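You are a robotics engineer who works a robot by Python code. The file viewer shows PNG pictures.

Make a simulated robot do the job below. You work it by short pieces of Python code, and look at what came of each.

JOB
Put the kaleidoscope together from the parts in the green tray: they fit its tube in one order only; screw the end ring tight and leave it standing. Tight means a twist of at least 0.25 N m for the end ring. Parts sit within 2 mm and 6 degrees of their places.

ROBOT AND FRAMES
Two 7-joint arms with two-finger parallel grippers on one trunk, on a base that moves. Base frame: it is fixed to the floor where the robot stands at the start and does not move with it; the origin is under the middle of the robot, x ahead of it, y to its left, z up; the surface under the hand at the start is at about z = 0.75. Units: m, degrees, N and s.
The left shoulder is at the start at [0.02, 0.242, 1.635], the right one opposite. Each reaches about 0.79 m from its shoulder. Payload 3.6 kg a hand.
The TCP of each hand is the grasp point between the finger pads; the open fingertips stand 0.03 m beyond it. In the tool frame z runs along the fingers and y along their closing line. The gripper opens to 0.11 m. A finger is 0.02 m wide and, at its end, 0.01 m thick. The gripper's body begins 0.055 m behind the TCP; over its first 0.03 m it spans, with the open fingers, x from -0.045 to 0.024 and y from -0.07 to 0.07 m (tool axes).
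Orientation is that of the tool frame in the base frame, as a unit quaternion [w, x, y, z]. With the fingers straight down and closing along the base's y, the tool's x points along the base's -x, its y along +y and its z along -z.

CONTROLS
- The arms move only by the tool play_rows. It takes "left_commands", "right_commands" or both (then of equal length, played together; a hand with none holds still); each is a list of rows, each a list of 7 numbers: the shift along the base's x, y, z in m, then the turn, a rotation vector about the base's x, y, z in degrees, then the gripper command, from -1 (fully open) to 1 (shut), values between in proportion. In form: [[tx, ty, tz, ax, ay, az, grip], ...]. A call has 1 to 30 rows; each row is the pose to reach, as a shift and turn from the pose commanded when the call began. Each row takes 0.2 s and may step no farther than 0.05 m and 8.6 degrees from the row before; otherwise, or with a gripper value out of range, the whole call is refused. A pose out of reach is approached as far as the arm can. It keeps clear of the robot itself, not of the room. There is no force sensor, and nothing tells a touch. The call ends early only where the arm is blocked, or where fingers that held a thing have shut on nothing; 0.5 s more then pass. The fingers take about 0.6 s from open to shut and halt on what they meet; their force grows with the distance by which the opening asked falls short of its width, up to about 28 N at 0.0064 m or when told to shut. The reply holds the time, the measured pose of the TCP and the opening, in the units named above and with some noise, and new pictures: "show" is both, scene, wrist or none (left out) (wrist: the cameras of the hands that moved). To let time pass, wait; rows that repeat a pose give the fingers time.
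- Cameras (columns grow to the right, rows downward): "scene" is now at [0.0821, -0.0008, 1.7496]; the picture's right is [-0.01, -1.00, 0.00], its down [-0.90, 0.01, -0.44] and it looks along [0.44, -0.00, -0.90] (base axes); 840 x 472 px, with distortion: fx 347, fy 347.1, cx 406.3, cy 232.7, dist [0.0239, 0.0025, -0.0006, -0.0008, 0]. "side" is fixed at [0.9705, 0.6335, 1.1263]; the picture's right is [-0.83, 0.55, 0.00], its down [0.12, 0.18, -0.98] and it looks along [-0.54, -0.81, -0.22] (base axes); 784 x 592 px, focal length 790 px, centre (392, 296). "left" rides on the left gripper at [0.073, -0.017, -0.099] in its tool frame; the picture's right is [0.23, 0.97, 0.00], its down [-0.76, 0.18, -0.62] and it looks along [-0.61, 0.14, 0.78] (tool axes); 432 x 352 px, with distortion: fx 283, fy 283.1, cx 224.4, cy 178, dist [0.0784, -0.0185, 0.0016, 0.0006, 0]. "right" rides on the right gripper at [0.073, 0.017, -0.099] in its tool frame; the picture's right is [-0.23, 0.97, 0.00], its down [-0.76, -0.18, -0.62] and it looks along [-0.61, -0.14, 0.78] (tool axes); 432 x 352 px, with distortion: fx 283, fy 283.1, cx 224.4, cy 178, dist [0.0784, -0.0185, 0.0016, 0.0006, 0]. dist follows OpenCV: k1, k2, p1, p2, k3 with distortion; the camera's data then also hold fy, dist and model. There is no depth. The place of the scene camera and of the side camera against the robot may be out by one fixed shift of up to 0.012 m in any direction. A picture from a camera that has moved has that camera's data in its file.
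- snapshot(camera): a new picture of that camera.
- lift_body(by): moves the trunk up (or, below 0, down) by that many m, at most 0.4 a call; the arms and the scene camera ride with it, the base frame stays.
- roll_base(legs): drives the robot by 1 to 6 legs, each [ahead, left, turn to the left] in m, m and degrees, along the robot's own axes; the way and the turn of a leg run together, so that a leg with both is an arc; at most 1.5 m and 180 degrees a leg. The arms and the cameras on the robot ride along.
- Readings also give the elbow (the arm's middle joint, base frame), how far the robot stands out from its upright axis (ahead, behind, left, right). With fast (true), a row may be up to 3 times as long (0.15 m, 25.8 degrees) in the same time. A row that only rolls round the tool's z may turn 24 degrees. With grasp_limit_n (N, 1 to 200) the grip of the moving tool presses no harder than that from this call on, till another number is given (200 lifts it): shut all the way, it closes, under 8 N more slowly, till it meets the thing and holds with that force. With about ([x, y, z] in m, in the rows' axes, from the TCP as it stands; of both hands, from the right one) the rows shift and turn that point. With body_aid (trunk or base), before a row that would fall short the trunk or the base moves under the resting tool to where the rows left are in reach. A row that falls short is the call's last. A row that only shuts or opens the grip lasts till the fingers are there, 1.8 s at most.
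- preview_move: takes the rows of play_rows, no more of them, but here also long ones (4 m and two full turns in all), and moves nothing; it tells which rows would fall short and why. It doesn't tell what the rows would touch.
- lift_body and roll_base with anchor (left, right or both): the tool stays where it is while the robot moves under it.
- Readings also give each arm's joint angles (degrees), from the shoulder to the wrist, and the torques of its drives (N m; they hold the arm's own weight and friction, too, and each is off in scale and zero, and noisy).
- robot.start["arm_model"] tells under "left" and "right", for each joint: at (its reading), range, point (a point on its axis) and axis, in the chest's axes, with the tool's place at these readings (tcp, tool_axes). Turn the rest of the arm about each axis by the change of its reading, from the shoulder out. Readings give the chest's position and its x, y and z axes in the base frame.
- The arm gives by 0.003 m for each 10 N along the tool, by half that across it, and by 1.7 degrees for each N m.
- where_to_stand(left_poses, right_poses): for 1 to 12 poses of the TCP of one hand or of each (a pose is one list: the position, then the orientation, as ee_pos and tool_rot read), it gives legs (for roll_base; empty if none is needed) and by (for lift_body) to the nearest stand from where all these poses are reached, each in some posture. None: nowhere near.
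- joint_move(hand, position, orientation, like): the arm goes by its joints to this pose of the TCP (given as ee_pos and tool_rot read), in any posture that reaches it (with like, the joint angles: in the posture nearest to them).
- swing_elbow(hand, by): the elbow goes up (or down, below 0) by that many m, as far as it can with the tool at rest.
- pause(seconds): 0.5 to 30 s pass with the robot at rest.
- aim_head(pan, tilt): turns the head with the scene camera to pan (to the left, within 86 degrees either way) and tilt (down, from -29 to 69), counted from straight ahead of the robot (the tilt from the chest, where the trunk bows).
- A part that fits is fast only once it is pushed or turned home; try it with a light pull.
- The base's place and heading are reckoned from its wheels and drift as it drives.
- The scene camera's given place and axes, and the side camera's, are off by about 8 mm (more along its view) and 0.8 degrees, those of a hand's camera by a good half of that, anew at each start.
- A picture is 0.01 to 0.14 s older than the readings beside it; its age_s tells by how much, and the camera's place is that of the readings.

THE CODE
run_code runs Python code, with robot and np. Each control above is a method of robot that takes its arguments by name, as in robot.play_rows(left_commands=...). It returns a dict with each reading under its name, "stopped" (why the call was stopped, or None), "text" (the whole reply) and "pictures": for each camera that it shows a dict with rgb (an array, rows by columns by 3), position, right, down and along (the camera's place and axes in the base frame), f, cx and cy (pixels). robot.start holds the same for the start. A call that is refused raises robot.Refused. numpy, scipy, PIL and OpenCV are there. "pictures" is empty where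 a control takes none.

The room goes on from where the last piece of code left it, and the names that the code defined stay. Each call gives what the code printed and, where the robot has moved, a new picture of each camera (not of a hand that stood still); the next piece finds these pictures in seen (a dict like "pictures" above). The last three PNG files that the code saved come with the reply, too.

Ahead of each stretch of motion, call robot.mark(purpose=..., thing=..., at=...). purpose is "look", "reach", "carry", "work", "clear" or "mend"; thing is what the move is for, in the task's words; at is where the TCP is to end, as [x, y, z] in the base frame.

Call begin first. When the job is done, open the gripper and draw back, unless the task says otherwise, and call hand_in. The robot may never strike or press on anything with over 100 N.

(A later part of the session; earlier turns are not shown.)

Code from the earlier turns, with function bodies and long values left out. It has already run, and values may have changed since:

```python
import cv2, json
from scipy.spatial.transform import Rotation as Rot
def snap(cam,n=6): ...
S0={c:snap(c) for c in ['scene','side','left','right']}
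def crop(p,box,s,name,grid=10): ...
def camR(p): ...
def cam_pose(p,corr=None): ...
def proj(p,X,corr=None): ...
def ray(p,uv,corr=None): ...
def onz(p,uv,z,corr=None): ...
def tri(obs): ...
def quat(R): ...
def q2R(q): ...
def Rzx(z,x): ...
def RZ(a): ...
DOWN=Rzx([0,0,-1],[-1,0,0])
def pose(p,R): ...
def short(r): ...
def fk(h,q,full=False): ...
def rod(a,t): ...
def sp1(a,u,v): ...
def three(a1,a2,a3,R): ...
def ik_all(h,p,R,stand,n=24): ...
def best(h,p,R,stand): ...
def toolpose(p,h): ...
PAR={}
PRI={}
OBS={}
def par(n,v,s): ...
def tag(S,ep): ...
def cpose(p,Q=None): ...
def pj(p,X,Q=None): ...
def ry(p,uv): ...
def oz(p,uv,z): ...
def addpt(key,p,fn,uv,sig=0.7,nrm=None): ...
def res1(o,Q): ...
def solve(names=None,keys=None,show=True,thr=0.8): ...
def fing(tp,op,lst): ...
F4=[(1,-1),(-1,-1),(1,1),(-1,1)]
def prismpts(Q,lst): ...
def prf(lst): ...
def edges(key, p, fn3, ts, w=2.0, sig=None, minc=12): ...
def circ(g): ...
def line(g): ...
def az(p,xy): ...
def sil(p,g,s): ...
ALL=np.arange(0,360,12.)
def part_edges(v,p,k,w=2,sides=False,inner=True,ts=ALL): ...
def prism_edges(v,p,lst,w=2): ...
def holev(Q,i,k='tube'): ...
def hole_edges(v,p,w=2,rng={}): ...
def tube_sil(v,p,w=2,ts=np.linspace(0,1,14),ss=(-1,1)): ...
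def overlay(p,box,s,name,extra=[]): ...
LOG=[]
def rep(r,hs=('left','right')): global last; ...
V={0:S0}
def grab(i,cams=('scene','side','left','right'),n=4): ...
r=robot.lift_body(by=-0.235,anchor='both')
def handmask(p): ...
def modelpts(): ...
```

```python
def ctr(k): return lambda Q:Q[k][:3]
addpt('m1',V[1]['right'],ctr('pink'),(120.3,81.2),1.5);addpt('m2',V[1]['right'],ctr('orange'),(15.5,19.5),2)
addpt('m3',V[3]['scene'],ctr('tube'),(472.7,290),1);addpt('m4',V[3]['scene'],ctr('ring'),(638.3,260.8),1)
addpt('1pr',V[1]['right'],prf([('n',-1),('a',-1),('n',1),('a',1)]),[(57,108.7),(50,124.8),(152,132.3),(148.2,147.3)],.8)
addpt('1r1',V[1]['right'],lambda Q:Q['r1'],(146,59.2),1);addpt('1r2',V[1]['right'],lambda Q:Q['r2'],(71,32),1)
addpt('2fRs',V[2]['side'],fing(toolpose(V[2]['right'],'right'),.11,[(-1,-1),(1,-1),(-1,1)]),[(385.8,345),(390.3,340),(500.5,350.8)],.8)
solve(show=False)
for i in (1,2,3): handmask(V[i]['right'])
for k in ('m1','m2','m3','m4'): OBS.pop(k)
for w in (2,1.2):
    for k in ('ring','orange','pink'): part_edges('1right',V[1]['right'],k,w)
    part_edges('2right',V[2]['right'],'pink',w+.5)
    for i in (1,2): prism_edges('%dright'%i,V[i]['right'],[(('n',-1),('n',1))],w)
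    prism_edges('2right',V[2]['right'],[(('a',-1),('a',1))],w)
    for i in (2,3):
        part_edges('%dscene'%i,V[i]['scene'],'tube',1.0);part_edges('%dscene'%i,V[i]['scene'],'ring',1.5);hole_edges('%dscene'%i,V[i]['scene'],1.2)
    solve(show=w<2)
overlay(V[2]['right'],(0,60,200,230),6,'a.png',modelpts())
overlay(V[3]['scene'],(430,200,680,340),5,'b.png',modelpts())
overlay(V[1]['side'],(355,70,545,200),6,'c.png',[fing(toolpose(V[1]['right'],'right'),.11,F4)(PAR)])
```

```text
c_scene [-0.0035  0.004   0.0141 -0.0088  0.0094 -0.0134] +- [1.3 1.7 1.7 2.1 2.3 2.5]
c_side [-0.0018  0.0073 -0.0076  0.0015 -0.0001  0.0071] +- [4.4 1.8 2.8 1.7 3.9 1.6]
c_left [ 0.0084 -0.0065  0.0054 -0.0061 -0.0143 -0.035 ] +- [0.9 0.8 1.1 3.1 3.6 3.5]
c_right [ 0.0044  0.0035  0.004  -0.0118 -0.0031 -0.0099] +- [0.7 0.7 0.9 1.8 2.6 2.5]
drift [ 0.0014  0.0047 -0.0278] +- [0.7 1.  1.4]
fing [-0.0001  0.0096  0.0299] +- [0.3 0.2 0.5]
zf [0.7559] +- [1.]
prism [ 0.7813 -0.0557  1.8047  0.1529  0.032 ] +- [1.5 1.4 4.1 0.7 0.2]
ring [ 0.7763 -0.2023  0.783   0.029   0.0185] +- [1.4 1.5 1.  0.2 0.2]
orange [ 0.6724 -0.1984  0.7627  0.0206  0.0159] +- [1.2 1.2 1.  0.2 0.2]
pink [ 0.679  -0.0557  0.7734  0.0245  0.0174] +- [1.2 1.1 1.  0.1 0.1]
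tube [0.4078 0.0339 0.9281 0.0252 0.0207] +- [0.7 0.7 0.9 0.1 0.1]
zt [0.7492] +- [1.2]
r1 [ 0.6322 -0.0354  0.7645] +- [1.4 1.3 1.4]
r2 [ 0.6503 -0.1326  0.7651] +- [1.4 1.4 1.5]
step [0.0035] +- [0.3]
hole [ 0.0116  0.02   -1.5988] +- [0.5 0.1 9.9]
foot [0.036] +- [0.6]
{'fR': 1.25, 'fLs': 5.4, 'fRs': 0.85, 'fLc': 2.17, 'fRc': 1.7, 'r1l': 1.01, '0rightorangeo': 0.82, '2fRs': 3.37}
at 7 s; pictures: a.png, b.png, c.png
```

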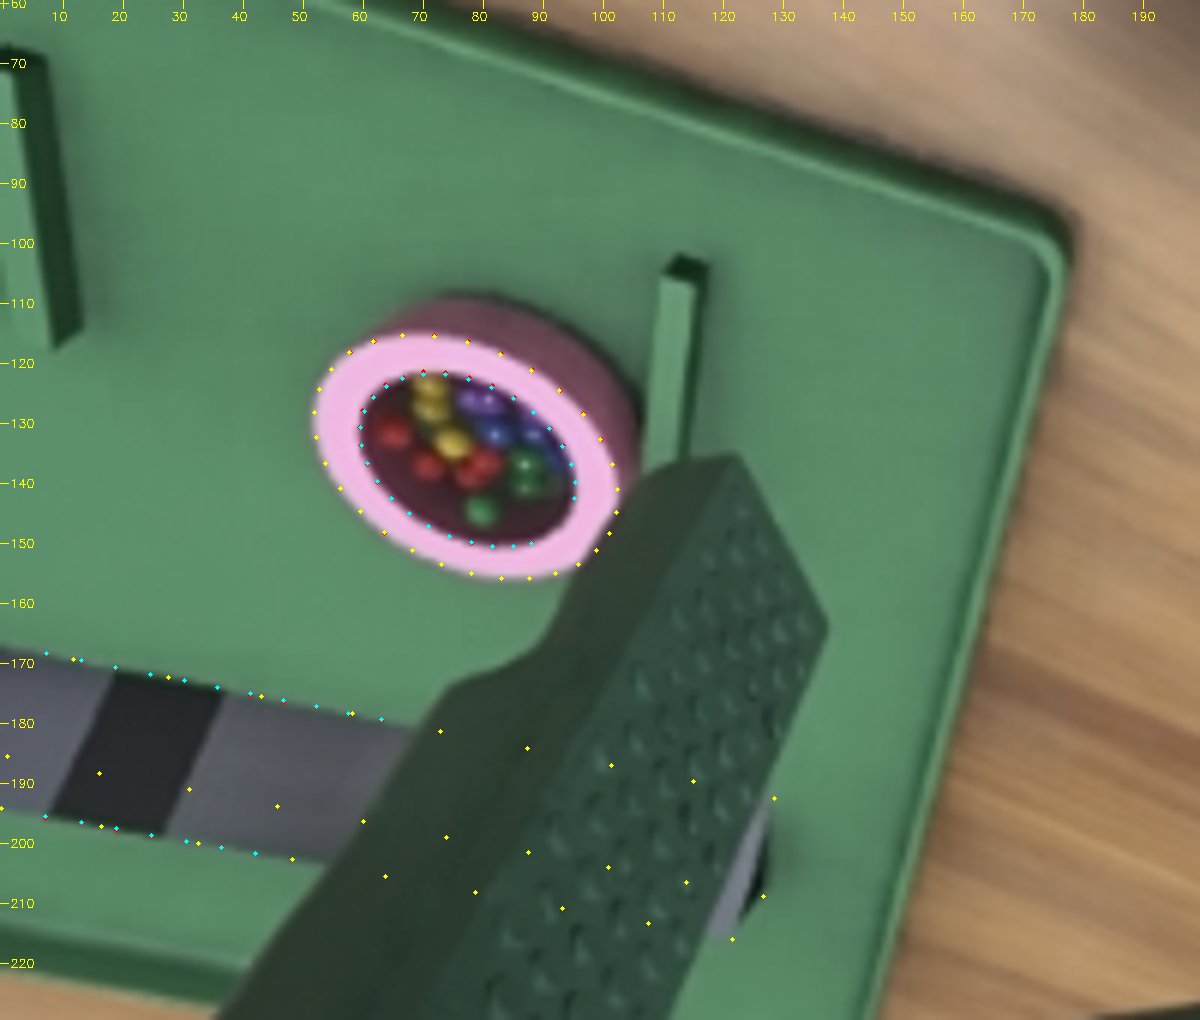

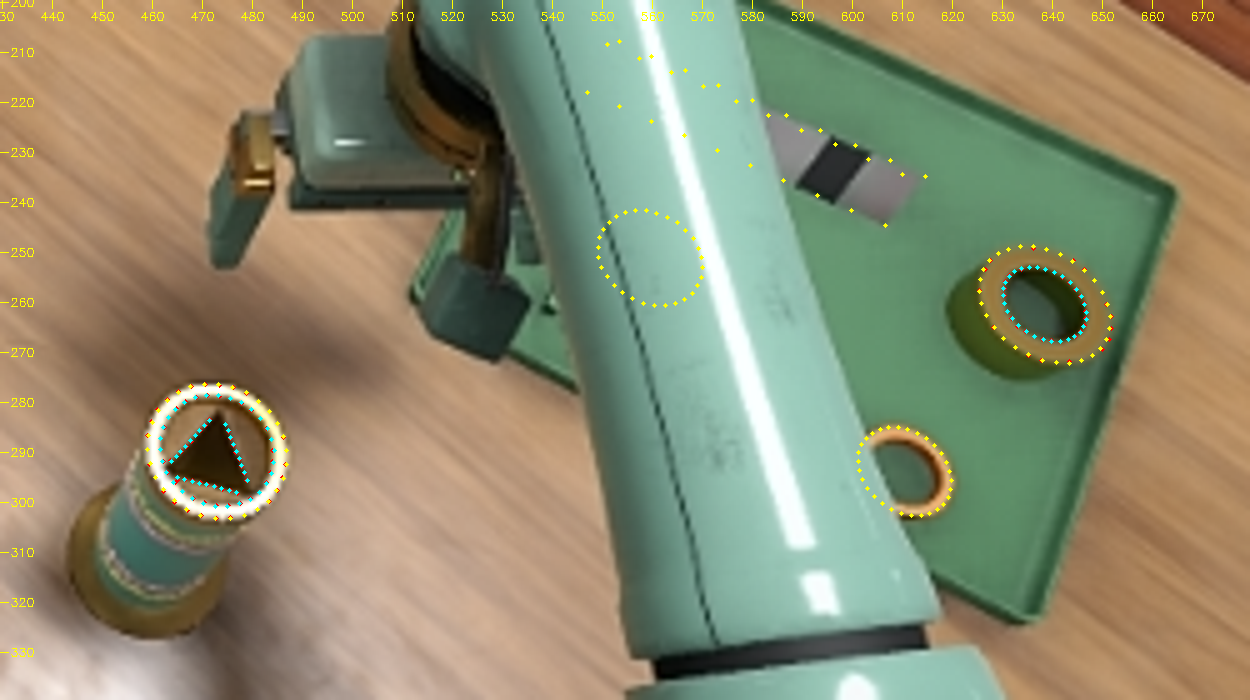

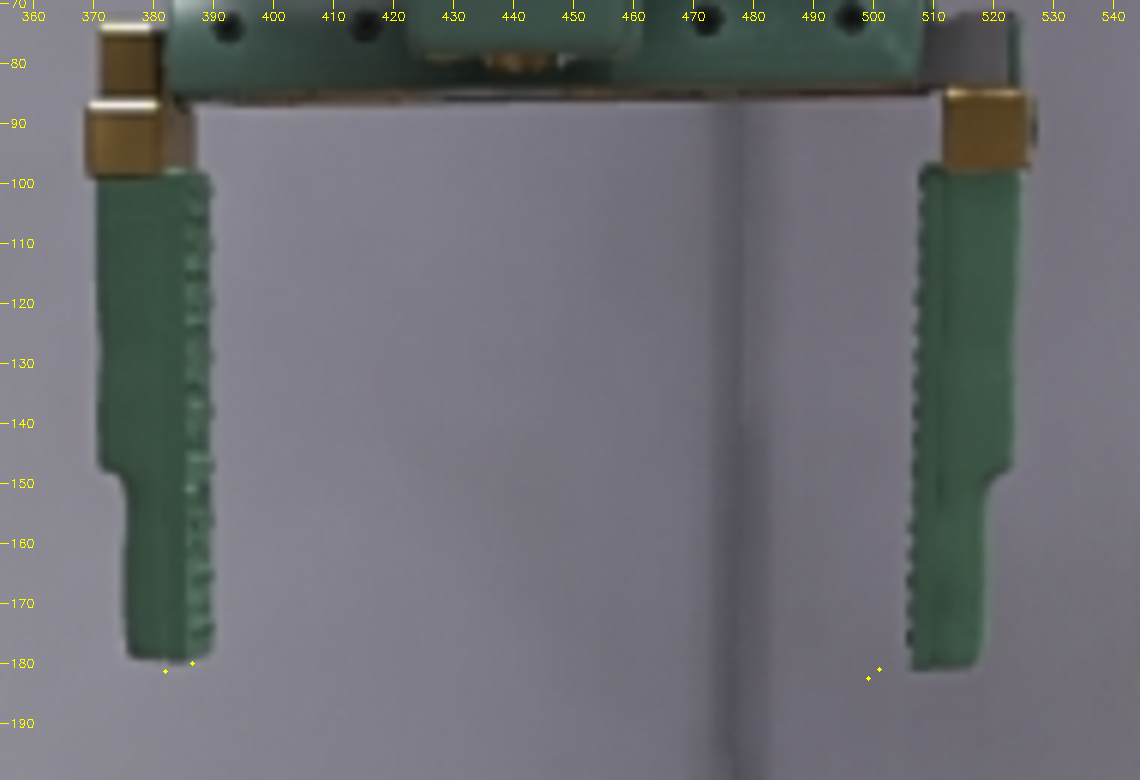

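```python
def old(fn): return lambda Q:fn(Q)@rod([0,0,1],Q['drift'][2]).T+[Q['drift'][0],Q['drift'][1],0]
for k in ('fL','fR','fLs','fRs','fLc','fRc'):
    o=OBS[k];OBS[k]=(o[0],old(o[1]))+o[2:]
addpt('1fRs',V[1]['side'],fing(toolpose(V[1]['right'],'right'),.11,[(-1,-1),(1,-1),(-1,1)]),[(385.5,179.7),(390,178.5),(506,181)],.8)
solve()
for k in ('1fRs','2fRs','fRs','fLs'): print(k,res1(OBS[k],PAR))
for i in (1,2,3): print(toolpose(V[i]['right'],'right')[0],V[i]['right']['age_s'],V[i]['side']['position'],V[i]['side']['along'],V[i]['scene']['position'],V[i]['scene']['along'])
print([l['right_ee_pos'] for l in LOG])
```

```text
c_scene [ 0.0046 -0.0015  0.0115 -0.0165  0.0059 -0.002 ] +- [1.5 2.  1.5 2.1 2.  2.3]
c_side [-0.0048  0.0078  0.0053  0.0035  0.0037  0.007 ] +- [3.1 1.4 1.9 1.6 3.2 1.4]
c_left [ 0.0005 -0.0021  0.0064  0.0051 -0.0139 -0.0094] +- [0.7 0.6 0.9 3.4 3.3 3. ]
c_right [-0.0019  0.0018  0.0018 -0.0077 -0.0038 -0.0027] +- [0.5 0.5 0.7 1.5 2.2 2.1]
drift [ 0.0046  0.0048 -0.0304] +- [0.8 1.  1.5]
fing [0.0004 0.0095 0.0299] +- [0.2 0.2 0.5]
zf [0.7565] +- [0.8]
prism [ 0.7782 -0.0637  1.798   0.1518  0.0318] +- [0.9 0.9 3.8 0.6 0.2]
ring [ 0.7722 -0.2096  0.7834  0.0289  0.0183] +- [1.  1.  0.8 0.2 0.2]
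orange [ 0.6688 -0.2054  0.7633  0.0205  0.0158] +- [0.9 0.8 0.8 0.2 0.2]
pink [ 0.6767 -0.0631  0.7741  0.0244  0.0173] +- [0.7 0.6 0.7 0.1 0.1]
tube [0.4099 0.0291 0.9285 0.025  0.0207] +- [0.6 0.6 0.7 0.1 0.1]
zt [0.7515] +- [1.]
r1 [ 0.63   -0.0427  0.7651] +- [1.  1.  1.2]
r2 [ 0.6474 -0.1396  0.7657] +- [1.1 1.1 1.3]
step [0.0037] +- [0.3]
hole [ 0.0121  0.0199 -1.6166] +- [0.5 0.1 9.9]
foot [0.0356] +- [0.6]
{'fLs': 1.61, 'fLc': 1.52, 'fRc': 1.62, 'prl': 1.01, '0rightorangeo': 0.88}
1fRs [-0.1065  0.708  -0.2808  0.4733 -0.4092  0.4927]
2fRs [-0.1305 -0.6443 -0.4858 -0.8271  0.0173 -0.3988]
fRs [-0.1641  0.1878 -0.6058  0.4765]
fLs [2.3774 0.2778 2.067  0.5519]
[0.5257 0.0329 1.0948] 0.033 [0.9704 0.6336 1.1263] [-0.5402 -0.8128 -0.2181] [0.1833 0.0017 1.7496] [ 0.3272  0.2915 -0.8989]
[0.5269 0.0329 0.9371] 0.039 [0.9704 0.6336 1.1263] [-0.5402 -0.8128 -0.2181] [0.1872 0.0047 1.5893] [ 0.3269  0.2911 -0.8991]
[0.5266 0.0332 0.9368] 0.05 [0.9704 0.6336 1.1263] [-0.5402 -0.8128 -0.2181] [0.1891 0.0065 1.5549] [ 0.3269  0.291  -0.8991]
[[0.5235, 0.0328, 1.095], [0.5255, 0.0341, 0.9348], [0.5253, 0.0344, 0.9345]]
at 7 s; pictures: none, as the robot has not moved
```

```python
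def HOR(a,pitch=0):
    a=np.radians(a);b=np.radians(pitch);return Rzx([np.cos(a)*np.cos(b),np.sin(a)*np.cos(b),-np.sin(b)],[0,0,1])
def lst(name,h,p,R,cz):
    print(name,cz)
    for m,q,E in ik_all(h,p,R,(.13,-.046,42.2,cz),n=18):
        if (q[5]<0 or h=='left') and m>3: print('   ',q.round(0),E.round(2))
lst('pre','right',[.68,0,.87],RZ(-77)@DOWN,1.24)
lst('prism','right',[.764,0,.787],RZ(-77)@DOWN,1.24)
lst('inshi','right',[.41,.008,1.09],HOR(88),1.38)
lst('inslo','right',[.41,.008,.94],HOR(88),1.38)
lst('top','right',[.41,.03,1.0],RZ(42)@DOWN,1.31)
lst('ring','right',[.772,-.21,.795],RZ(0)@DOWN,1.31)
lst('L','left',[.41,.03,.89],HOR(-50),1.24)
lst('L','left',[.41,.03,.89],HOR(-50),1.38)
CMD={};GR={'left':-1.,'right':-1.}
def sync(hs=('left','right')):
    for h in hs: CMD[h]=(np.array(last[h+'_ee_pos']),q2R(last[h+'_tool_rot']))
sync()
def g_of(op): return float(np.clip(1-2*op/.11,-1,1))
def path(h,wps,n=None,ds=.035,da=7.5,g=None,blend=True):
    # wps: list of (p,R); smooth eased path through/near them
    P=[CMD[h][0]]+[np.array(w[0],float) for w in wps];Rs=[CMD[h][1]]
    for w in wps: Rs.append(Rs[-1] if w[1] is None else w[1])
    L=np.cumsum([0]+[max(np.linalg.norm(P[i+1]-P[i])/ds,np.degrees(Rot.from_matrix(Rs[i+1]@Rs[i].T).magnitude())/da,1e-6) for i in range(len(wps))])
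    if n is None: n=int(np.ceil(L[-1]))+(1 if L[-1]>2 else 0)
    w=np.ones(n)
    if n>2: w[0]=w[-1]=.5
    s=np.cumsum(w)/w.sum()*L[-1];s[-1]=L[-1]
    from scipy.spatial.transform import Slerp
    sl=Slerp(L,Rot.from_matrix(np.array(Rs)));P=np.array(P);at=lambda t:np.array([np.interp(t,L,P[:,i]) for i in range(3)]);rows=[]
    for j,t in enumerate(s):
        e=min(.8,t,L[-1]-t) if blend else 0;p=np.mean([at(t+d) for d in np.linspace(-e,e,5)],0)
        gg=GR[h] if g is None else GR[h]+(g-GR[h])*min(1,(j+1)/max(1,min(n,3)))
        rows.append([float(v) for v in np.r_[p-P[0],np.degrees((sl(t)*Rot.from_matrix(Rs[0]).inv()).as_rotvec()),gg]])
    return rows
def play(left=None,right=None,**kw):
    a={h+'_commands':r for h,r in (('left',left),('right',right)) if r}
    r=robot.play_rows(**a,**kw);hs=[k[:-9] for k in a];rep(r,hs)
    extra=[l for l in r['text'].split('\n') if l.split(':')[0] not in robot.start]
    if extra: print('NOTE',extra)
    for h in hs:
        e=a[h+'_commands'][-1];CMD[h]=(CMD[h][0]+e[:3],Rot.from_rotvec(e[3:6],degrees=True).as_matrix()@CMD[h][1]);GR[h]=e[6]
        print('   err mm',((np.array(r[h+'_ee_pos'])-CMD[h][0])*1000).round(1),'deg',Rot.from_matrix(q2R(r[h+'_tool_rot'])@CMD[h][1].T).as_rotvec(degrees=True).round(2))
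    return r
def prev(left=None,right=None): print(robot.preview_move(**{h+'_commands':r for h,r in (('left',left),('right',right)) if r})['text'])
RL=HOR(-50);pl=PAR['tube'][:3]-.07*RL[:,2];pl[2]=1.09
rr=path('right',[([.68,0,.87],RZ(-77)@DOWN)],n=20,g=g_of(.056));ll=path('left',[(pl,RL)],n=20)
print(rr[-1],ll[-1],np.linalg.norm(ll[-1][3:6]));prev(ll,rr)
```

```text
pre 1.24
    [  26.   -3.   21.   90.   49. -150.  158.] [ 0.42 -0.1   0.97]
    [  33.  -15.   36.   90.   21. -138.  134.] [ 0.4  -0.04  1.  ]
    [ 99. -18. 139.  90. -88. -51.  69.] [0.48 0.05 1.26]
prism 1.24
    [  36.   16.    2.   50.   46. -106.  141.] [ 0.51 -0.14  1.02]
    [  38.    8.   20.   50.   28. -107.  133.] [ 0.5  -0.11  1.01]
    [  42.    1.   38.   50.    9. -104.  123.] [ 0.49 -0.08  1.02]
    [ 48.  -5.  56.  50. -11. -98. 113.] [ 0.49 -0.05  1.04]
    [ 55.  -8.  75.  50. -31. -89. 103.] [ 0.49 -0.03  1.07]
    [ 63.  -9.  95.  50. -52. -79.  96.] [ 0.5  -0.01  1.1 ]
    [ 71.  -7. 114.  50. -73. -68.  91.] [ 0.52 -0.01  1.13]
    [ 78.  -2. 133.  50. -95. -58.  90.] [ 0.54 -0.02  1.16]
    [  78.   34. -132.   50.  133.  -55.  142.] [ 0.61 -0.15  1.16]
    [  69.   38. -109.   50.  116.  -65.  149.] [ 0.6  -0.18  1.14]
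    [ 59.  39. -84.  50. 101. -75. 152.] [ 0.59 -0.19  1.11]
    [ 49.  37. -60.  50.  88. -86. 153.] [ 0.57 -0.19  1.08]
    [ 42.  31. -37.  50.  75. -95. 152.] [ 0.55 -0.19  1.05]
    [  38.   24.  -17.   50.   61. -102.  148.] [ 0.53 -0.17  1.03]
inshi 1.38
    [-43.   1.   9. 130. 115. -60. 103.] [ 0.17 -0.35  1.13]
    [-39. -16.  19. 130. 115. -83. 112.] [ 0.13 -0.27  1.13]
    [  34.   68. -108.  130.  -85.  -58.  -34.] [ 0.55 -0.37  1.26]
    [ -11.   66.  -57.  130. -104.  -37.  -32.] [ 0.48 -0.42  1.23]
    [ -34.   52.  -27.  130. -144.  -20.   -6.] [ 0.4  -0.45  1.2 ]
    [-42.  36. -12. 130. 147. -21.  59.] [ 0.31 -0.45  1.17]
    [-44.  19.  -1. 130. 122. -39.  89.] [ 0.24 -0.41  1.15]
inslo 1.38
    [-33.   3.   5.  94. 135. -66.  73.] [ 0.21 -0.32  1.1 ]
    [-30. -11.  19.  94. 125. -84.  85.] [ 0.18 -0.26  1.1 ]
    [  39.   43. -130.   94.  -74.  -87.  -11.] [ 0.54 -0.27  1.18]
    [  21.   50. -103.   94.  -95.  -69.  -13.] [ 0.51 -0.32  1.17]
    [  -1.   49.  -72.   94. -119.  -54.   -7.] [ 0.46 -0.37  1.15]
    [ -18.   42.  -46.   94. -150.  -44.    9.] [ 0.39 -0.39  1.14]
    [ 162.  138.  134.   94. -150.  -44.    9.] [ 0.39 -0.39  1.14]
    [-33.  17.  -9.  94. 151. -52.  57.] [ 0.26 -0.37  1.11]
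top 1.31
    [ 110.   21. -139.  134.   88.  -55.  126.] [ 0.58 -0.09  1.39]
    [  95.   32. -123.  134.   93.  -77.  126.] [ 0.61 -0.13  1.32]
    [  75.   39. -102.  134.   97. -100.  128.] [ 0.61 -0.18  1.24]
    [  52.   39.  -78.  134.  103. -125.  133.] [ 0.58 -0.2   1.15]
    [  31.   32.  -57.  134.  116. -155.  144.] [ 0.52 -0.21  1.08]
ring 1.31
    [ 18.  33.   9.  51.  56. -93.  43.] [ 0.5  -0.27  1.07]
    [ 21.  25.  26.  51.  41. -97.  36.] [ 0.49 -0.24  1.06]
    [ 26.  18.  43.  51.  25. -97.  27.] [ 0.49 -0.2   1.06]
    [ 32.  13.  59.  51.   7. -95.  17.] [ 0.5  -0.17  1.07]
    [ 40.  10.  76.  51. -11. -89.   7.] [ 0.51 -0.14  1.08]
    [ 48.   9.  93.  51. -30. -81.  -2.] [ 0.53 -0.12  1.11]
    [ 56.  11. 110.  51. -50. -71. -10.] [ 0.55 -0.11  1.13]
    [ 64.  14. 126.  51. -70. -61. -16.] [ 0.57 -0.11  1.16]
    [ 70.  20. 143.  51. -92. -51. -18.] [ 0.58 -0.13  1.19]
    [  70.   51. -142.   51.  148.  -38.   31.] [ 0.6  -0.26  1.22]
    [  59.   56. -116.   51.  126.  -47.   42.] [ 0.59 -0.28  1.2 ]
    [ 44.  57. -85.  51. 109. -57.  48.] [ 0.57 -0.3   1.17]
    [ 31.  55. -55.  51.  95. -67.  50.] [ 0.55 -0.31  1.15]
    [ 22.  49. -30.  51.  82. -77.  50.] [ 0.53 -0.31  1.12]
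    [ 18.  41.  -9.  51.  69. -86.  47.] [ 0.52 -0.29  1.09]
L 1.24
    [ -4.  -3. -31.  90. 106. -72. 108.] [0.01 0.12 0.93]
    [  -4.   -3.  -31.   90. -114.   72. -112.] [0.01 0.12 0.93]
    [  4.   7. -46.  90. 115. -54. 101.] [0.   0.19 0.93]
    [   4.    7.  -46.   90.  -94.   54. -108.] [0.   0.19 0.93]
    [ 16.  15. -63.  90. 130. -38.  89.] [0.01 0.25 0.95]
    [  16.   15.  -63.   90.  -70.   38. -111.] [0.01 0.25 0.95]
    [  29.   19.  -82.   90.  -32.   26. -131.] [0.04 0.3  0.98]
    [  43.   19. -101.   90. -149.  -26.   24.] [0.08 0.34 1.02]
    [  57.   14. -120.   90. -111.  -38.    3.] [0.13 0.35 1.06]
    [  57.   14. -120.   90.   49.   38.  164.] [0.13 0.35 1.06]
    [  68.    6. -136.   90.  -87.  -54.   -1.] [0.18 0.34 1.1 ]
    [  68.    6. -136.   90.   65.   54.  151.] [0.18 0.34 1.1 ]
L 1.38
    [ 10.  -5. -42.  44. 138. -71.  68.] [0.07 0.16 1.08]
    [  10.   -5.  -42.   44.  -81.   71. -151.] [0.07 0.16 1.08]
    [ 16.  -0. -61.  44. 157. -63.  60.] [0.07 0.19 1.08]
    [  16.   -0.  -61.   44.  -57.   63. -155.] [0.07 0.19 1.08]
    [  23.    2.  -80.   44.  -32.   59. -162.] [0.09 0.22 1.09]
    [  30.    2.  -99.   44. -156.  -58.   39.] [0.11 0.24 1.11]
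    [  37.    0. -117.   44. -130.  -62.   31.] [0.13 0.25 1.12]
    [  42.   -4. -136.   44. -106.  -68.   27.] [0.15 0.24 1.14]
[0.15470000000000006, -0.0344, -0.06450000000000011, 0.0, 0.0, -119.19842450047666, -0.0181818181818183] [0.04592284677293007, -0.2274480201934762, 0.0818000000000001, -97.40483315561038, 6.459309076985621, 67.64118547832318, -1.0] 118.76343784489082
every row is in reach
at 7 s; pictures: scene, side
```

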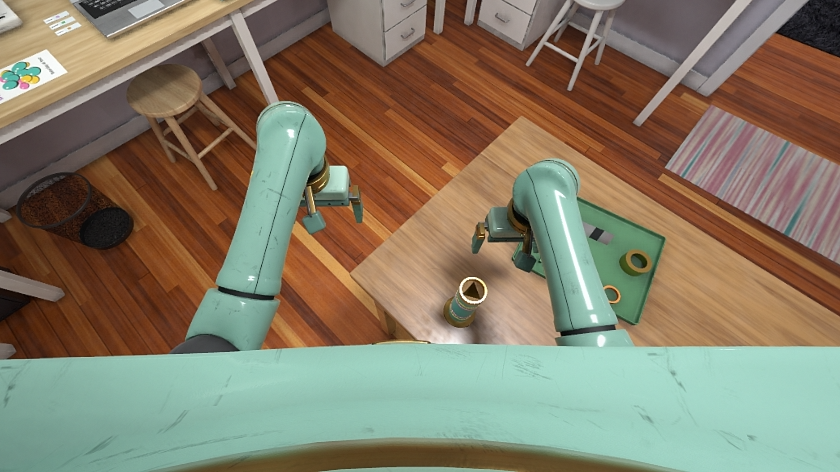

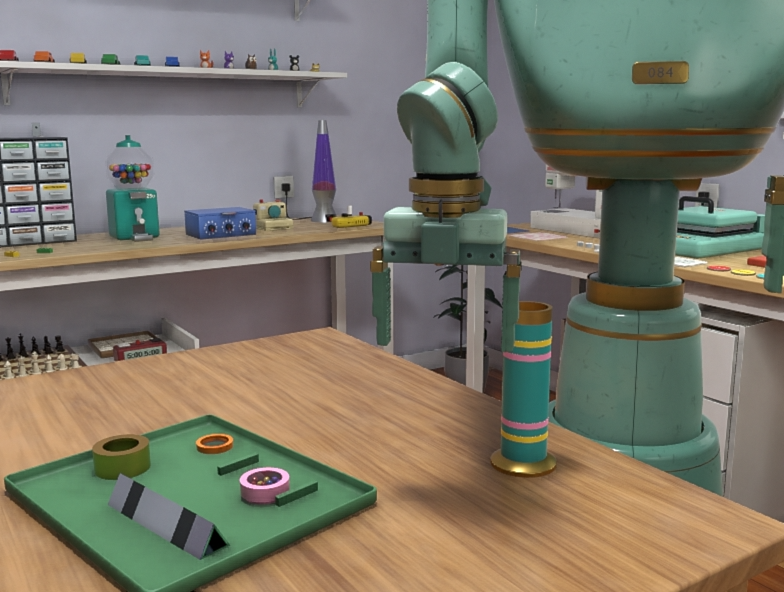

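```python
pl[2]=1.07
rr=path('right',[([.69,0,.865],RZ(-50)@DOWN)],n=18,g=g_of(.056));ll=path('left',[(pl,RL)],n=18)
t=robot.preview_move(left_commands=ll,right_commands=rr)['text'];print(t)
if 'every row' in t:
    play(ll,rr);grab(4)
```

```text
every row is in reach
t 12.0 stopped None chest [0.127, -0.0481, 1.4402] base [0.1252, -0.0479, 42.2]
left [0.3647, 0.082, 1.0694] [0.298, 0.642, -0.297, 0.641] op 0.1102 
   q [-5.7, 1.9, -23.5, 91.1, 114.5, -81.1, 107.3] tq [5.3, -3.61, -1.32, 6.7, 0.97, 0.17, 0.13] el [-0.028, 0.1381, 1.1276]
right [0.6897, -0.0013, 0.8653] [0.0, 0.423, 0.906, -0.002] op 0.056 
   q [30.8, 4.4, 18.2, 39.3, 17.8, -82.2, 100.1] tq [12.49, 2.08, -0.51, 5.66, 0.01, -0.07, 0.03] el [0.4586, -0.1187, 1.1866]
NOTE ["left joints allow a turn about the tool's z of: [40.0, -110.0]", "right joints allow a turn about the tool's z of: [80.0, -290.0]"]
   err mm [-0.2 -0.8 -0.6] deg [-0.04  0.11  0.24]
   err mm [-0.3 -1.3  0.3] deg [-0.21  0.1  -0.05]
at 12 s; pictures: scene, right, left, side
```

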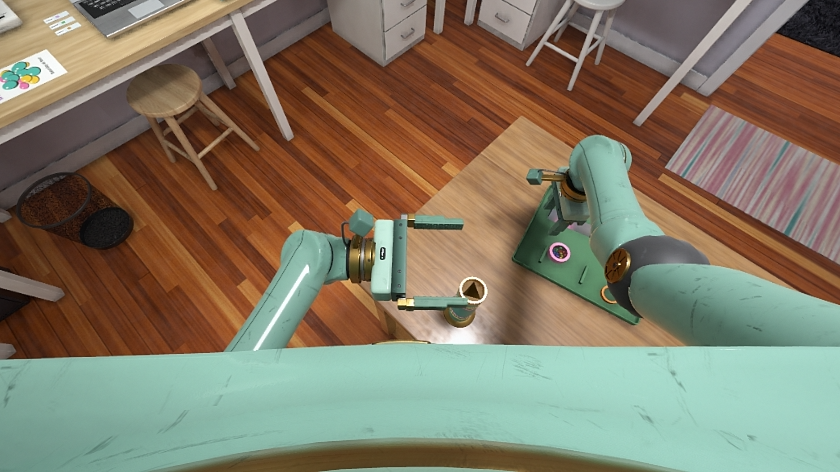

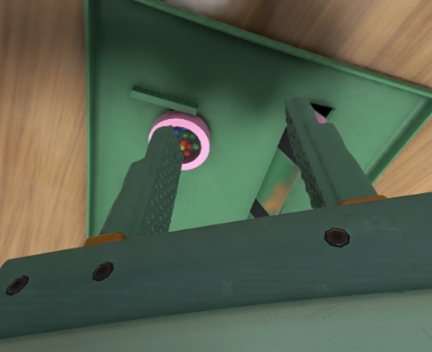

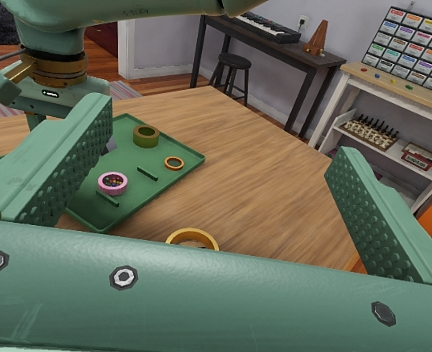

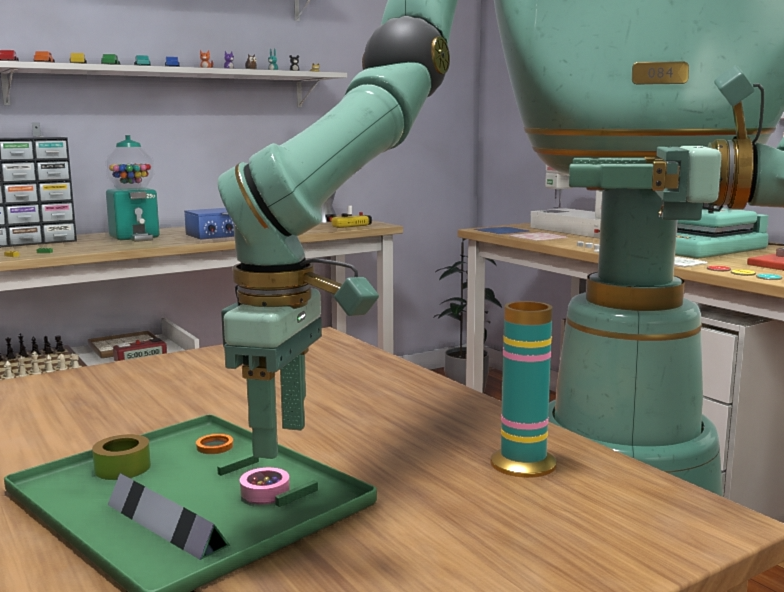

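```python
def notes(r):
    e=[l for l in r['text'].split('\n') if l.split(':')[0] not in robot.start]
    if e: print('NOTE',e)
r=robot.lift_body(by=-0.17,anchor='right');rep(r);notes(r);print(r['chest axes']);sync()
grab(5);
```

```text
t 15.0 stopped None chest [0.1457, -0.0322, 1.2703] base [0.1252, -0.0479, 42.2]
left [0.3652, 0.0807, 0.8997] [0.298, 0.642, -0.296, 0.641] op 0.1102 
   q [5.7, 19.1, -46.3, 95.5, 125.5, -54.5, 94.0] tq [6.0, -0.88, 0.57, 7.02, 0.73, -0.03, 0.13] el [-0.0387, 0.2407, 0.9674]
right [0.6893, -0.002, 0.8667] [-0.001, 0.422, 0.906, 0.001] op 0.056 
   q [31.1, -10.9, 32.2, 89.6, 26.8, -134.6, 109.5] tq [12.43, 0.71, -2.81, 5.26, -0.06, 0.0, 0.07] el [0.409, -0.0638, 0.999]
[[0.7378, 0.6698, -0.0837], [-0.6722, 0.7404, 0.0], [0.062, 0.0563, 0.9965]]
at 15 s; pictures: scene, left, side
```

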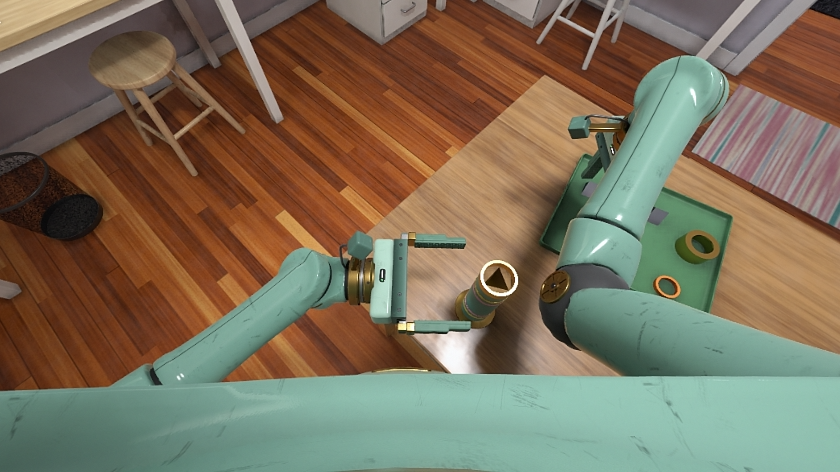

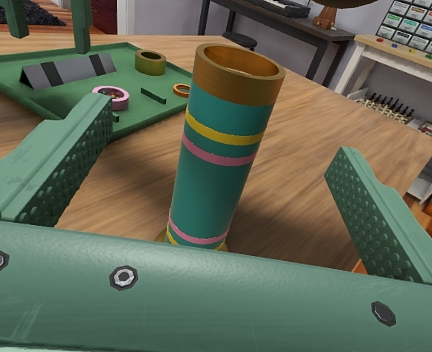

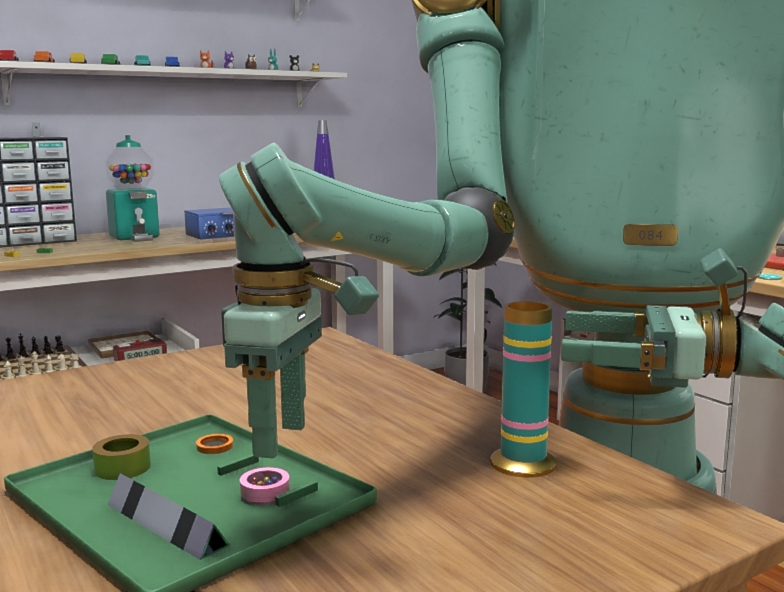

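```python
from scipy.spatial import ConvexHull
def boxpts(tp,x,y,z): return np.array([tp[0]+tp[1]@[a,b,c] for a in x for b in y for c in z])
def maskhand(p,tp,op,body=True,pad=.0012):
    m=p.get('_mask',np.zeros(p['rgb'].shape[:2],np.uint8));B=[]
    for s in (-1,1):
        B.append(boxpts(tp,(-.01-pad,.01+pad),(s*(op/2-pad),s*(op/2+.011+pad)),(0,.03+pad)))
        B.append(boxpts(tp,(-.011-pad,.011+pad),(s*(op/2-pad),s*(op/2+.016+pad)),(-.055,.004+pad)))
    if body: B+= [boxpts(tp,(-.047,.026),(-.072,.072),(-.11,-.053)),boxpts(tp,(-.04,.04),(-.04,.04),(-.24,-.1)),boxpts(tp,(.03,.105),(-.04,.04),(-.135,-.088))]
    for X in B:
        uv=pj(p,X);cv2.fillConvexPoly(m,cv2.convexHull(uv.round().astype(np.int32)),1)
    p['_mask']=m
def prep(i,opl,opr):
    v=V[i];T={h:toolpose(v[h],h) for h in ('left','right')};op={'left':opl,'right':opr};v['T']=T;v['op']=op
    for c in ('scene','side','left','right'):
        v[c].pop('_mask',None)
        for h in T:
            if c==h:
                maskhand(v[c],T[h],op[h],False)
                cv2.fillPoly(v[c]['_mask'],[np.array([(0,253),(432,187),(432,352),(0,352)] if h=='right' else [(0,216),(432,280),(432,352),(0,352)],np.int32)],1)
            elif c in ('scene','side'): maskhand(v[c],T[h],op[h])
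            elif (T[h][0]-cpose(v[c])[1])@cpose(v[c])[0][:,2]>.09: maskhand(v[c],T[h],op[h],False)
prep(4,.11,.056);prep(5,.11,.056)
for w in (3,1.5):
    part_edges('4right',V[4]['right'],'pink',w,ts=np.arange(-130,60,10))
    for k in ('ring','orange','pink'): part_edges('4left',V[4]['left'],k,min(w,1.5),inner=False)
    part_edges('5scene',V[5]['scene'],'tube',1.3);hole_edges('5scene',V[5]['scene'],1.5)
    for k in ('ring','orange'): part_edges('5scene',V[5]['scene'],k,1.2)
    tube_sil('5left',V[5]['left'],w+1)
    solve(show=False)
overlay(V[4]['left'],(80,100,240,260),7,'a.png',modelpts())
overlay(V[5]['left'],(0,0,300,250),4,'b.png',modelpts()+[fing(V[5]['T']['right'],.056,F4)(PAR)])
overlay(V[5]['side'],(230,290,660,480),3.5,'c.png',[fing(V[5]['T']['right'],.056,F4)(PAR),fing(V[5]['T']['left'],.11,F4)(PAR)])
for i,l in ((4,LOG[-2]),(5,LOG[-1])):
    for h in ('left','right'): print(i,h,(V[i]['T'][h][0]-l[h+'_ee_pos'])*1000,Rot.from_matrix(V[i]['T'][h][1]@q2R(l[h+'_tool_rot']).T).as_rotvec(degrees=True))
solve()
```

```text
4 left [2.417  0.802  0.9007] [ 0.1249 -0.0286  0.0115]
4 right [1.7679 0.5819 2.0899] [-0.1075  0.0388  0.1206]
5 left [1.1156 1.5574 0.4508] [ 0.0909 -0.0491 -0.1836]
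5 right [ 1.337   2.5543 -0.9392] [-0.1623 -0.1386 -0.0758]
c_scene [ 0.0032  0.001   0.0116 -0.0141  0.0087 -0.0042] +- [0.7 0.7 0.7 0.7 0.8 1.2]
c_side [-0.0033  0.0071  0.0037  0.0025  0.0015  0.0094] +- [2.  1.3 1.2 1.5 2.2 0.9]
c_left [ 0.0013 -0.0011  0.0052  0.0094 -0.0146 -0.0133] +- [0.4 0.5 0.7 1.7 1.1 1.8]
c_right [-0.002   0.001   0.0017 -0.0107 -0.0058 -0.0051] +- [0.4 0.4 0.5 0.9 1.2 1.1]
drift [ 0.0055  0.0049 -0.0301] +- [0.4 0.7 1.3]
fing [0.0006 0.0096 0.0301] +- [0.2 0.2 0.4]
zf [0.7562] +- [0.6]
prism [ 0.7801 -0.0644  1.7988  0.1526  0.0319] +- [0.4 0.4 3.  0.6 0.2]
ring [ 0.7742 -0.2107  0.7832  0.0289  0.0184] +- [0.4 0.5 0.6 0.1 0.1]
orange [ 0.6708 -0.2063  0.763   0.0206  0.0159] +- [0.4 0.4 0.6 0.1 0.1]
pink [ 0.6782 -0.0641  0.7735  0.0244  0.0175] +- [0.2 0.2 0.6 0.1 0.1]
tube [0.4103 0.0284 0.9277 0.0251 0.0208] +- [0.3 0.3 0.5 0.1 0.1]
zt [0.7503] +- [0.8]
r1 [ 0.6313 -0.0435  0.7643] +- [0.9 0.9 1.1]
r2 [ 0.6491 -0.1407  0.7652] +- [0.9 0.9 1.2]
step [0.0033] +- [0.2]
hole [ 0.0123  0.02   -1.6149] +- [0.4 0.1 8.5]
foot [0.0358] +- [0.6]
{'fL': 1.36, 'fR': 1.0, 'fLs': 1.1, 'fLc': 1.52, 'fRc': 1.89, 'prl': 1.37, '0rightorangeo': 0.92, '4leftorangeo': 0.83, '5leftsil-1': 0.84}
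at 15 s; pictures: a.png, b.png, c.png
```

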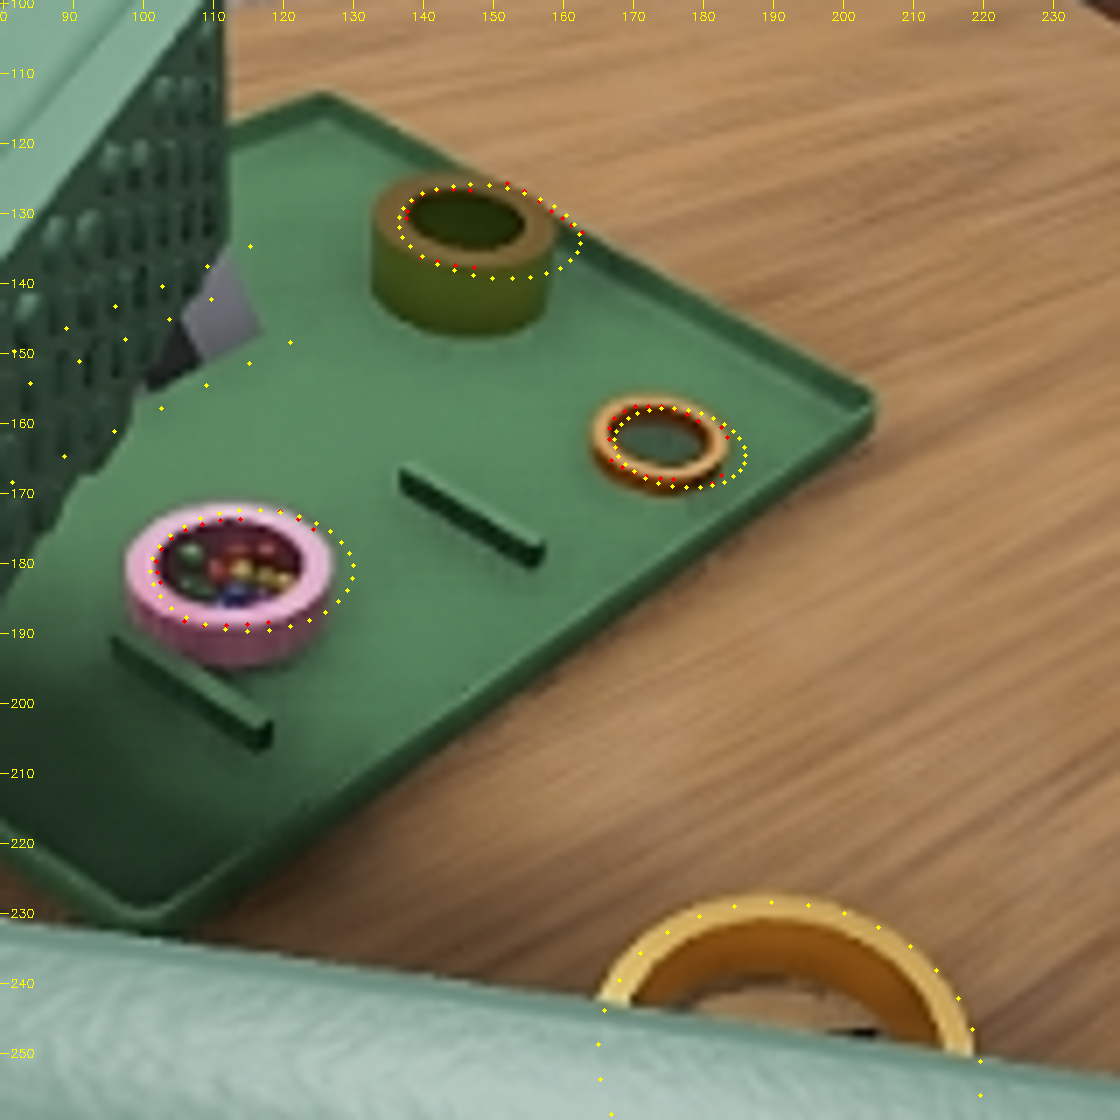

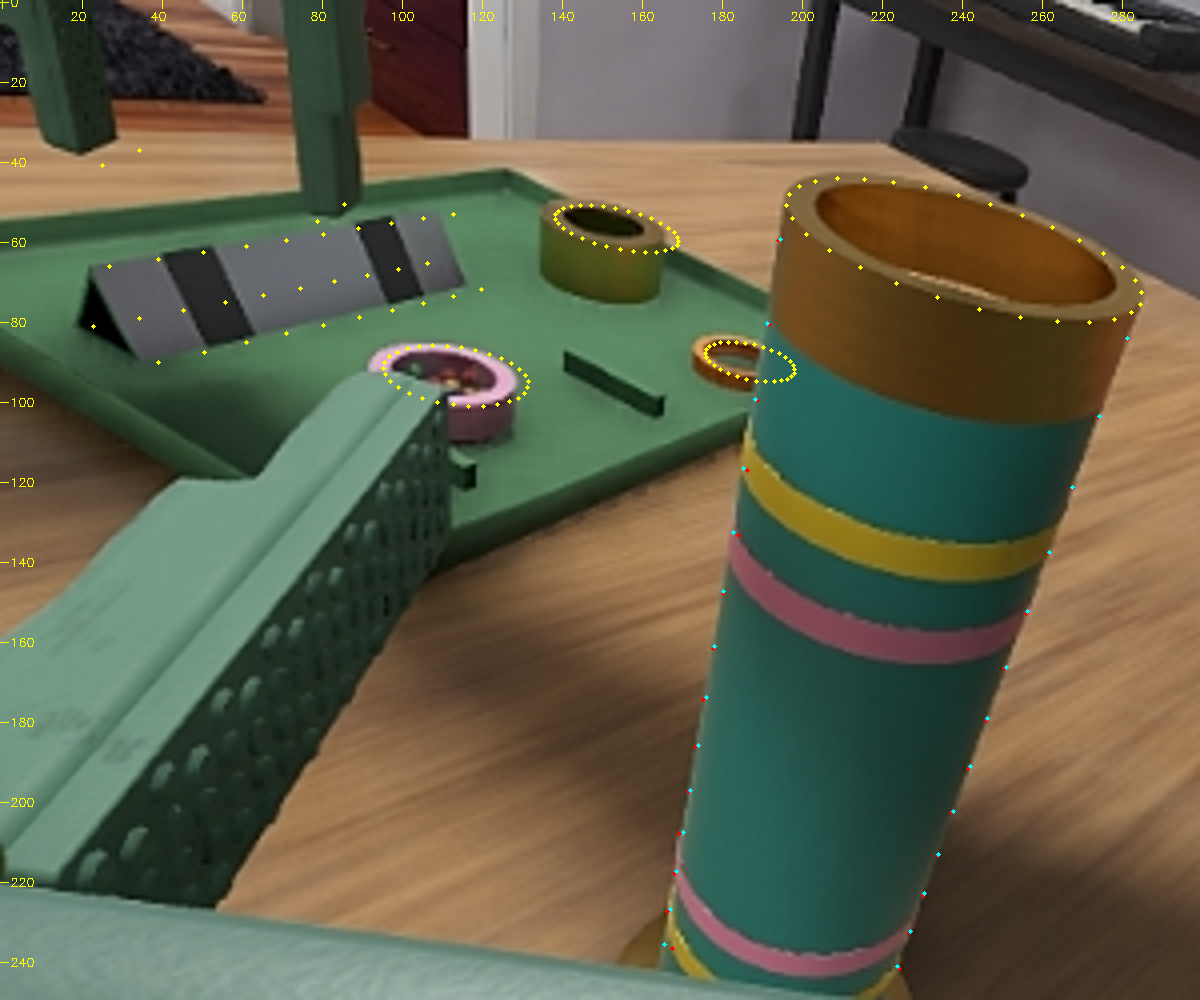

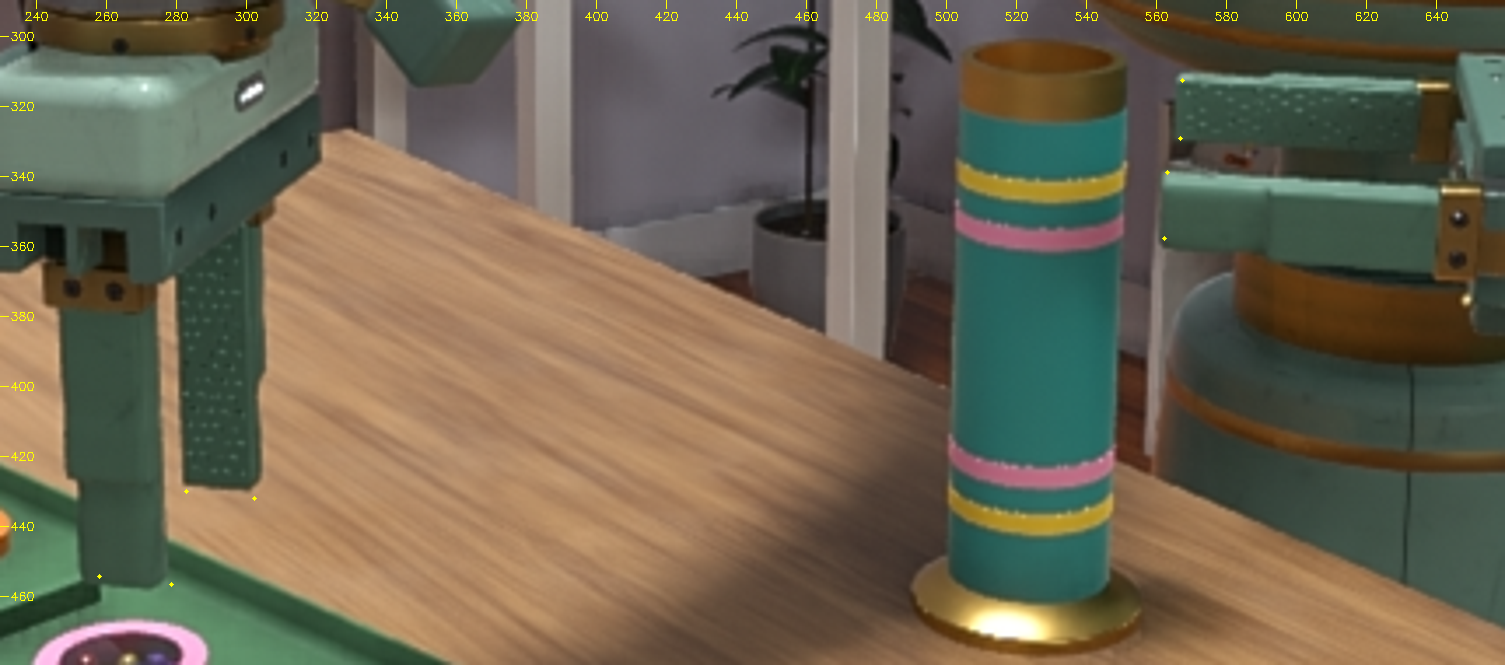

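```python
def shift(pa,pb,box):
    a=cv2.cvtColor(pa['rgb'],cv2.COLOR_RGB2GRAY).astype(np.float32);b=cv2.cvtColor(pb['rgb'],cv2.COLOR_RGB2GRAY).astype(np.float32)
    x0,y0,x1,y1=box;M=np.array([[1,0,x0],[0,1,y0]],np.float32)
    cc,M=cv2.findTransformECC(a[y0:y1,x0:x1],b,M,cv2.MOTION_TRANSLATION,(3,100,1e-6),None,3);return (M[:,2]-[x0,y0]).round(2),round(cc,3)
print('hand',shift(V[4]['side'],V[5]['side'],(230,310,315,380)),'bg',shift(V[4]['side'],V[5]['side'],(90,430,230,560)))
print('pred cam',pj(V[5]['side'],V[5]['T']['right'][0])-pj(V[5]['side'],V[4]['T']['right'][0]),'pred ee',pj(V[5]['side'],LOG[-1]['right_ee_pos'])-pj(V[5]['side'],LOG[-2]['right_ee_pos']))
print('rightcam',shift(V[4]['right'],V[5]['right'],(125,80,215,122)),pj(V[5]['right'],PAR['pink'][:3])-pj(V[4]['right'],PAR['pink'][:3]))
print('2-3',shift(V[2]['side'],V[3]['side'],(385,180,500,260)),shift(V[2]['right'],V[3]['right'],(45,95,120,132)),pj(V[3]['right'],PAR['pink'][:3])-pj(V[2]['right'],PAR['pink'][:3]))
print(V[4]['T']['right'][0],V[5]['T']['right'][0],V[4]['T']['left'][0],V[5]['T']['left'][0])
for k in [k for k in OBS if k.startswith('4left')]: OBS.pop(k)
for k,uv in (('ring',(145.6,131)),('orange',(173.6,162)),('pink',(112.2,180.3))): addpt('m'+k,V[4]['left'],ctr(k),uv,.5)
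addpt('5prl',V[5]['left'],prf([('a',1),('n',1),('f',1),('a',-1),('n',-1)]),[(21.8,65.8),(33.5,89.5),(18.5,81),(108,52),(115.7,70.7)],.7)
solve()
```

```text
hand (array([ 0.13, -0.77]), 0.995) bg (array([ 0.01, -0.01]), 1.0)
pred cam [[1.5642 1.9237]] pred ee [[-0.0281 -1.7882]]
rightcam (array([-0.33,  0.76]), 0.959) [[-0.4596  3.3415]]
2-3 (array([0.29, 0.47]), 0.994) (array([-0.47,  0.37]), 0.997) [[-0.4913  0.3772]]
[ 0.6915 -0.0007  0.8674] [0.6906 0.0006 0.8658] [0.3671 0.0828 1.0703] [0.3663 0.0823 0.9002]
c_scene [ 0.0025  0.0013  0.01   -0.0133  0.0077 -0.0054] +- [0.8 0.7 0.7 0.7 0.9 1.3]
c_side [-0.0034  0.0085  0.      0.0034  0.0018  0.0091] +- [2.1 1.3 1.3 1.5 2.2 1. ]
c_left [-0.001  -0.002   0.0041  0.0033 -0.0039 -0.0087] +- [0.4 0.5 0.7 1.9 1.4 1.7]
c_right [-0.0017  0.0001  0.001  -0.0132 -0.004  -0.0068] +- [0.4 0.4 0.5 1.  1.3 1.2]
drift [ 0.0046  0.0035 -0.0298] +- [0.5 0.8 1.3]
fing [0.0009 0.0097 0.0302] +- [0.2 0.2 0.4]
zf [0.7558] +- [0.6]
prism [ 0.7807 -0.0631  1.7989  0.153   0.0319] +- [0.4 0.4 2.9 0.5 0.1]
ring [ 0.7749 -0.21    0.7829  0.029   0.0184] +- [0.4 0.5 0.6 0.1 0.1]
orange [ 0.6712 -0.206   0.7626  0.0206  0.016 ] +- [0.4 0.4 0.6 0.1 0.1]
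pink [ 0.6785 -0.0636  0.773   0.0246  0.0175] +- [0.2 0.3 0.6 0.1 0.1]
tube [0.41   0.029  0.9274 0.0251 0.0208] +- [0.3 0.3 0.5 0.1 0.1]
zt [0.7497] +- [0.8]
r1 [ 0.6317 -0.0425  0.7637] +- [0.8 0.9 1.1]
r2 [ 0.6494 -0.1402  0.7647] +- [0.9 0.9 1.2]
step [0.0032] +- [0.2]
hole [ 0.0126  0.02   -1.6133] +- [0.4 0.1 8.6]
foot [0.0359] +- [0.6]
{'fL': 1.27, 'fR': 1.81, 'fLc': 0.85, 'fRc': 1.58, 'prl': 1.18, '0rightorangeo': 0.96, '0rightorangei': 0.85, '2fRs': 0.94, '5leftsil-1': 0.84, 'mpink': 0.8}
at 15 s; pictures: none, as the robot has not moved
```

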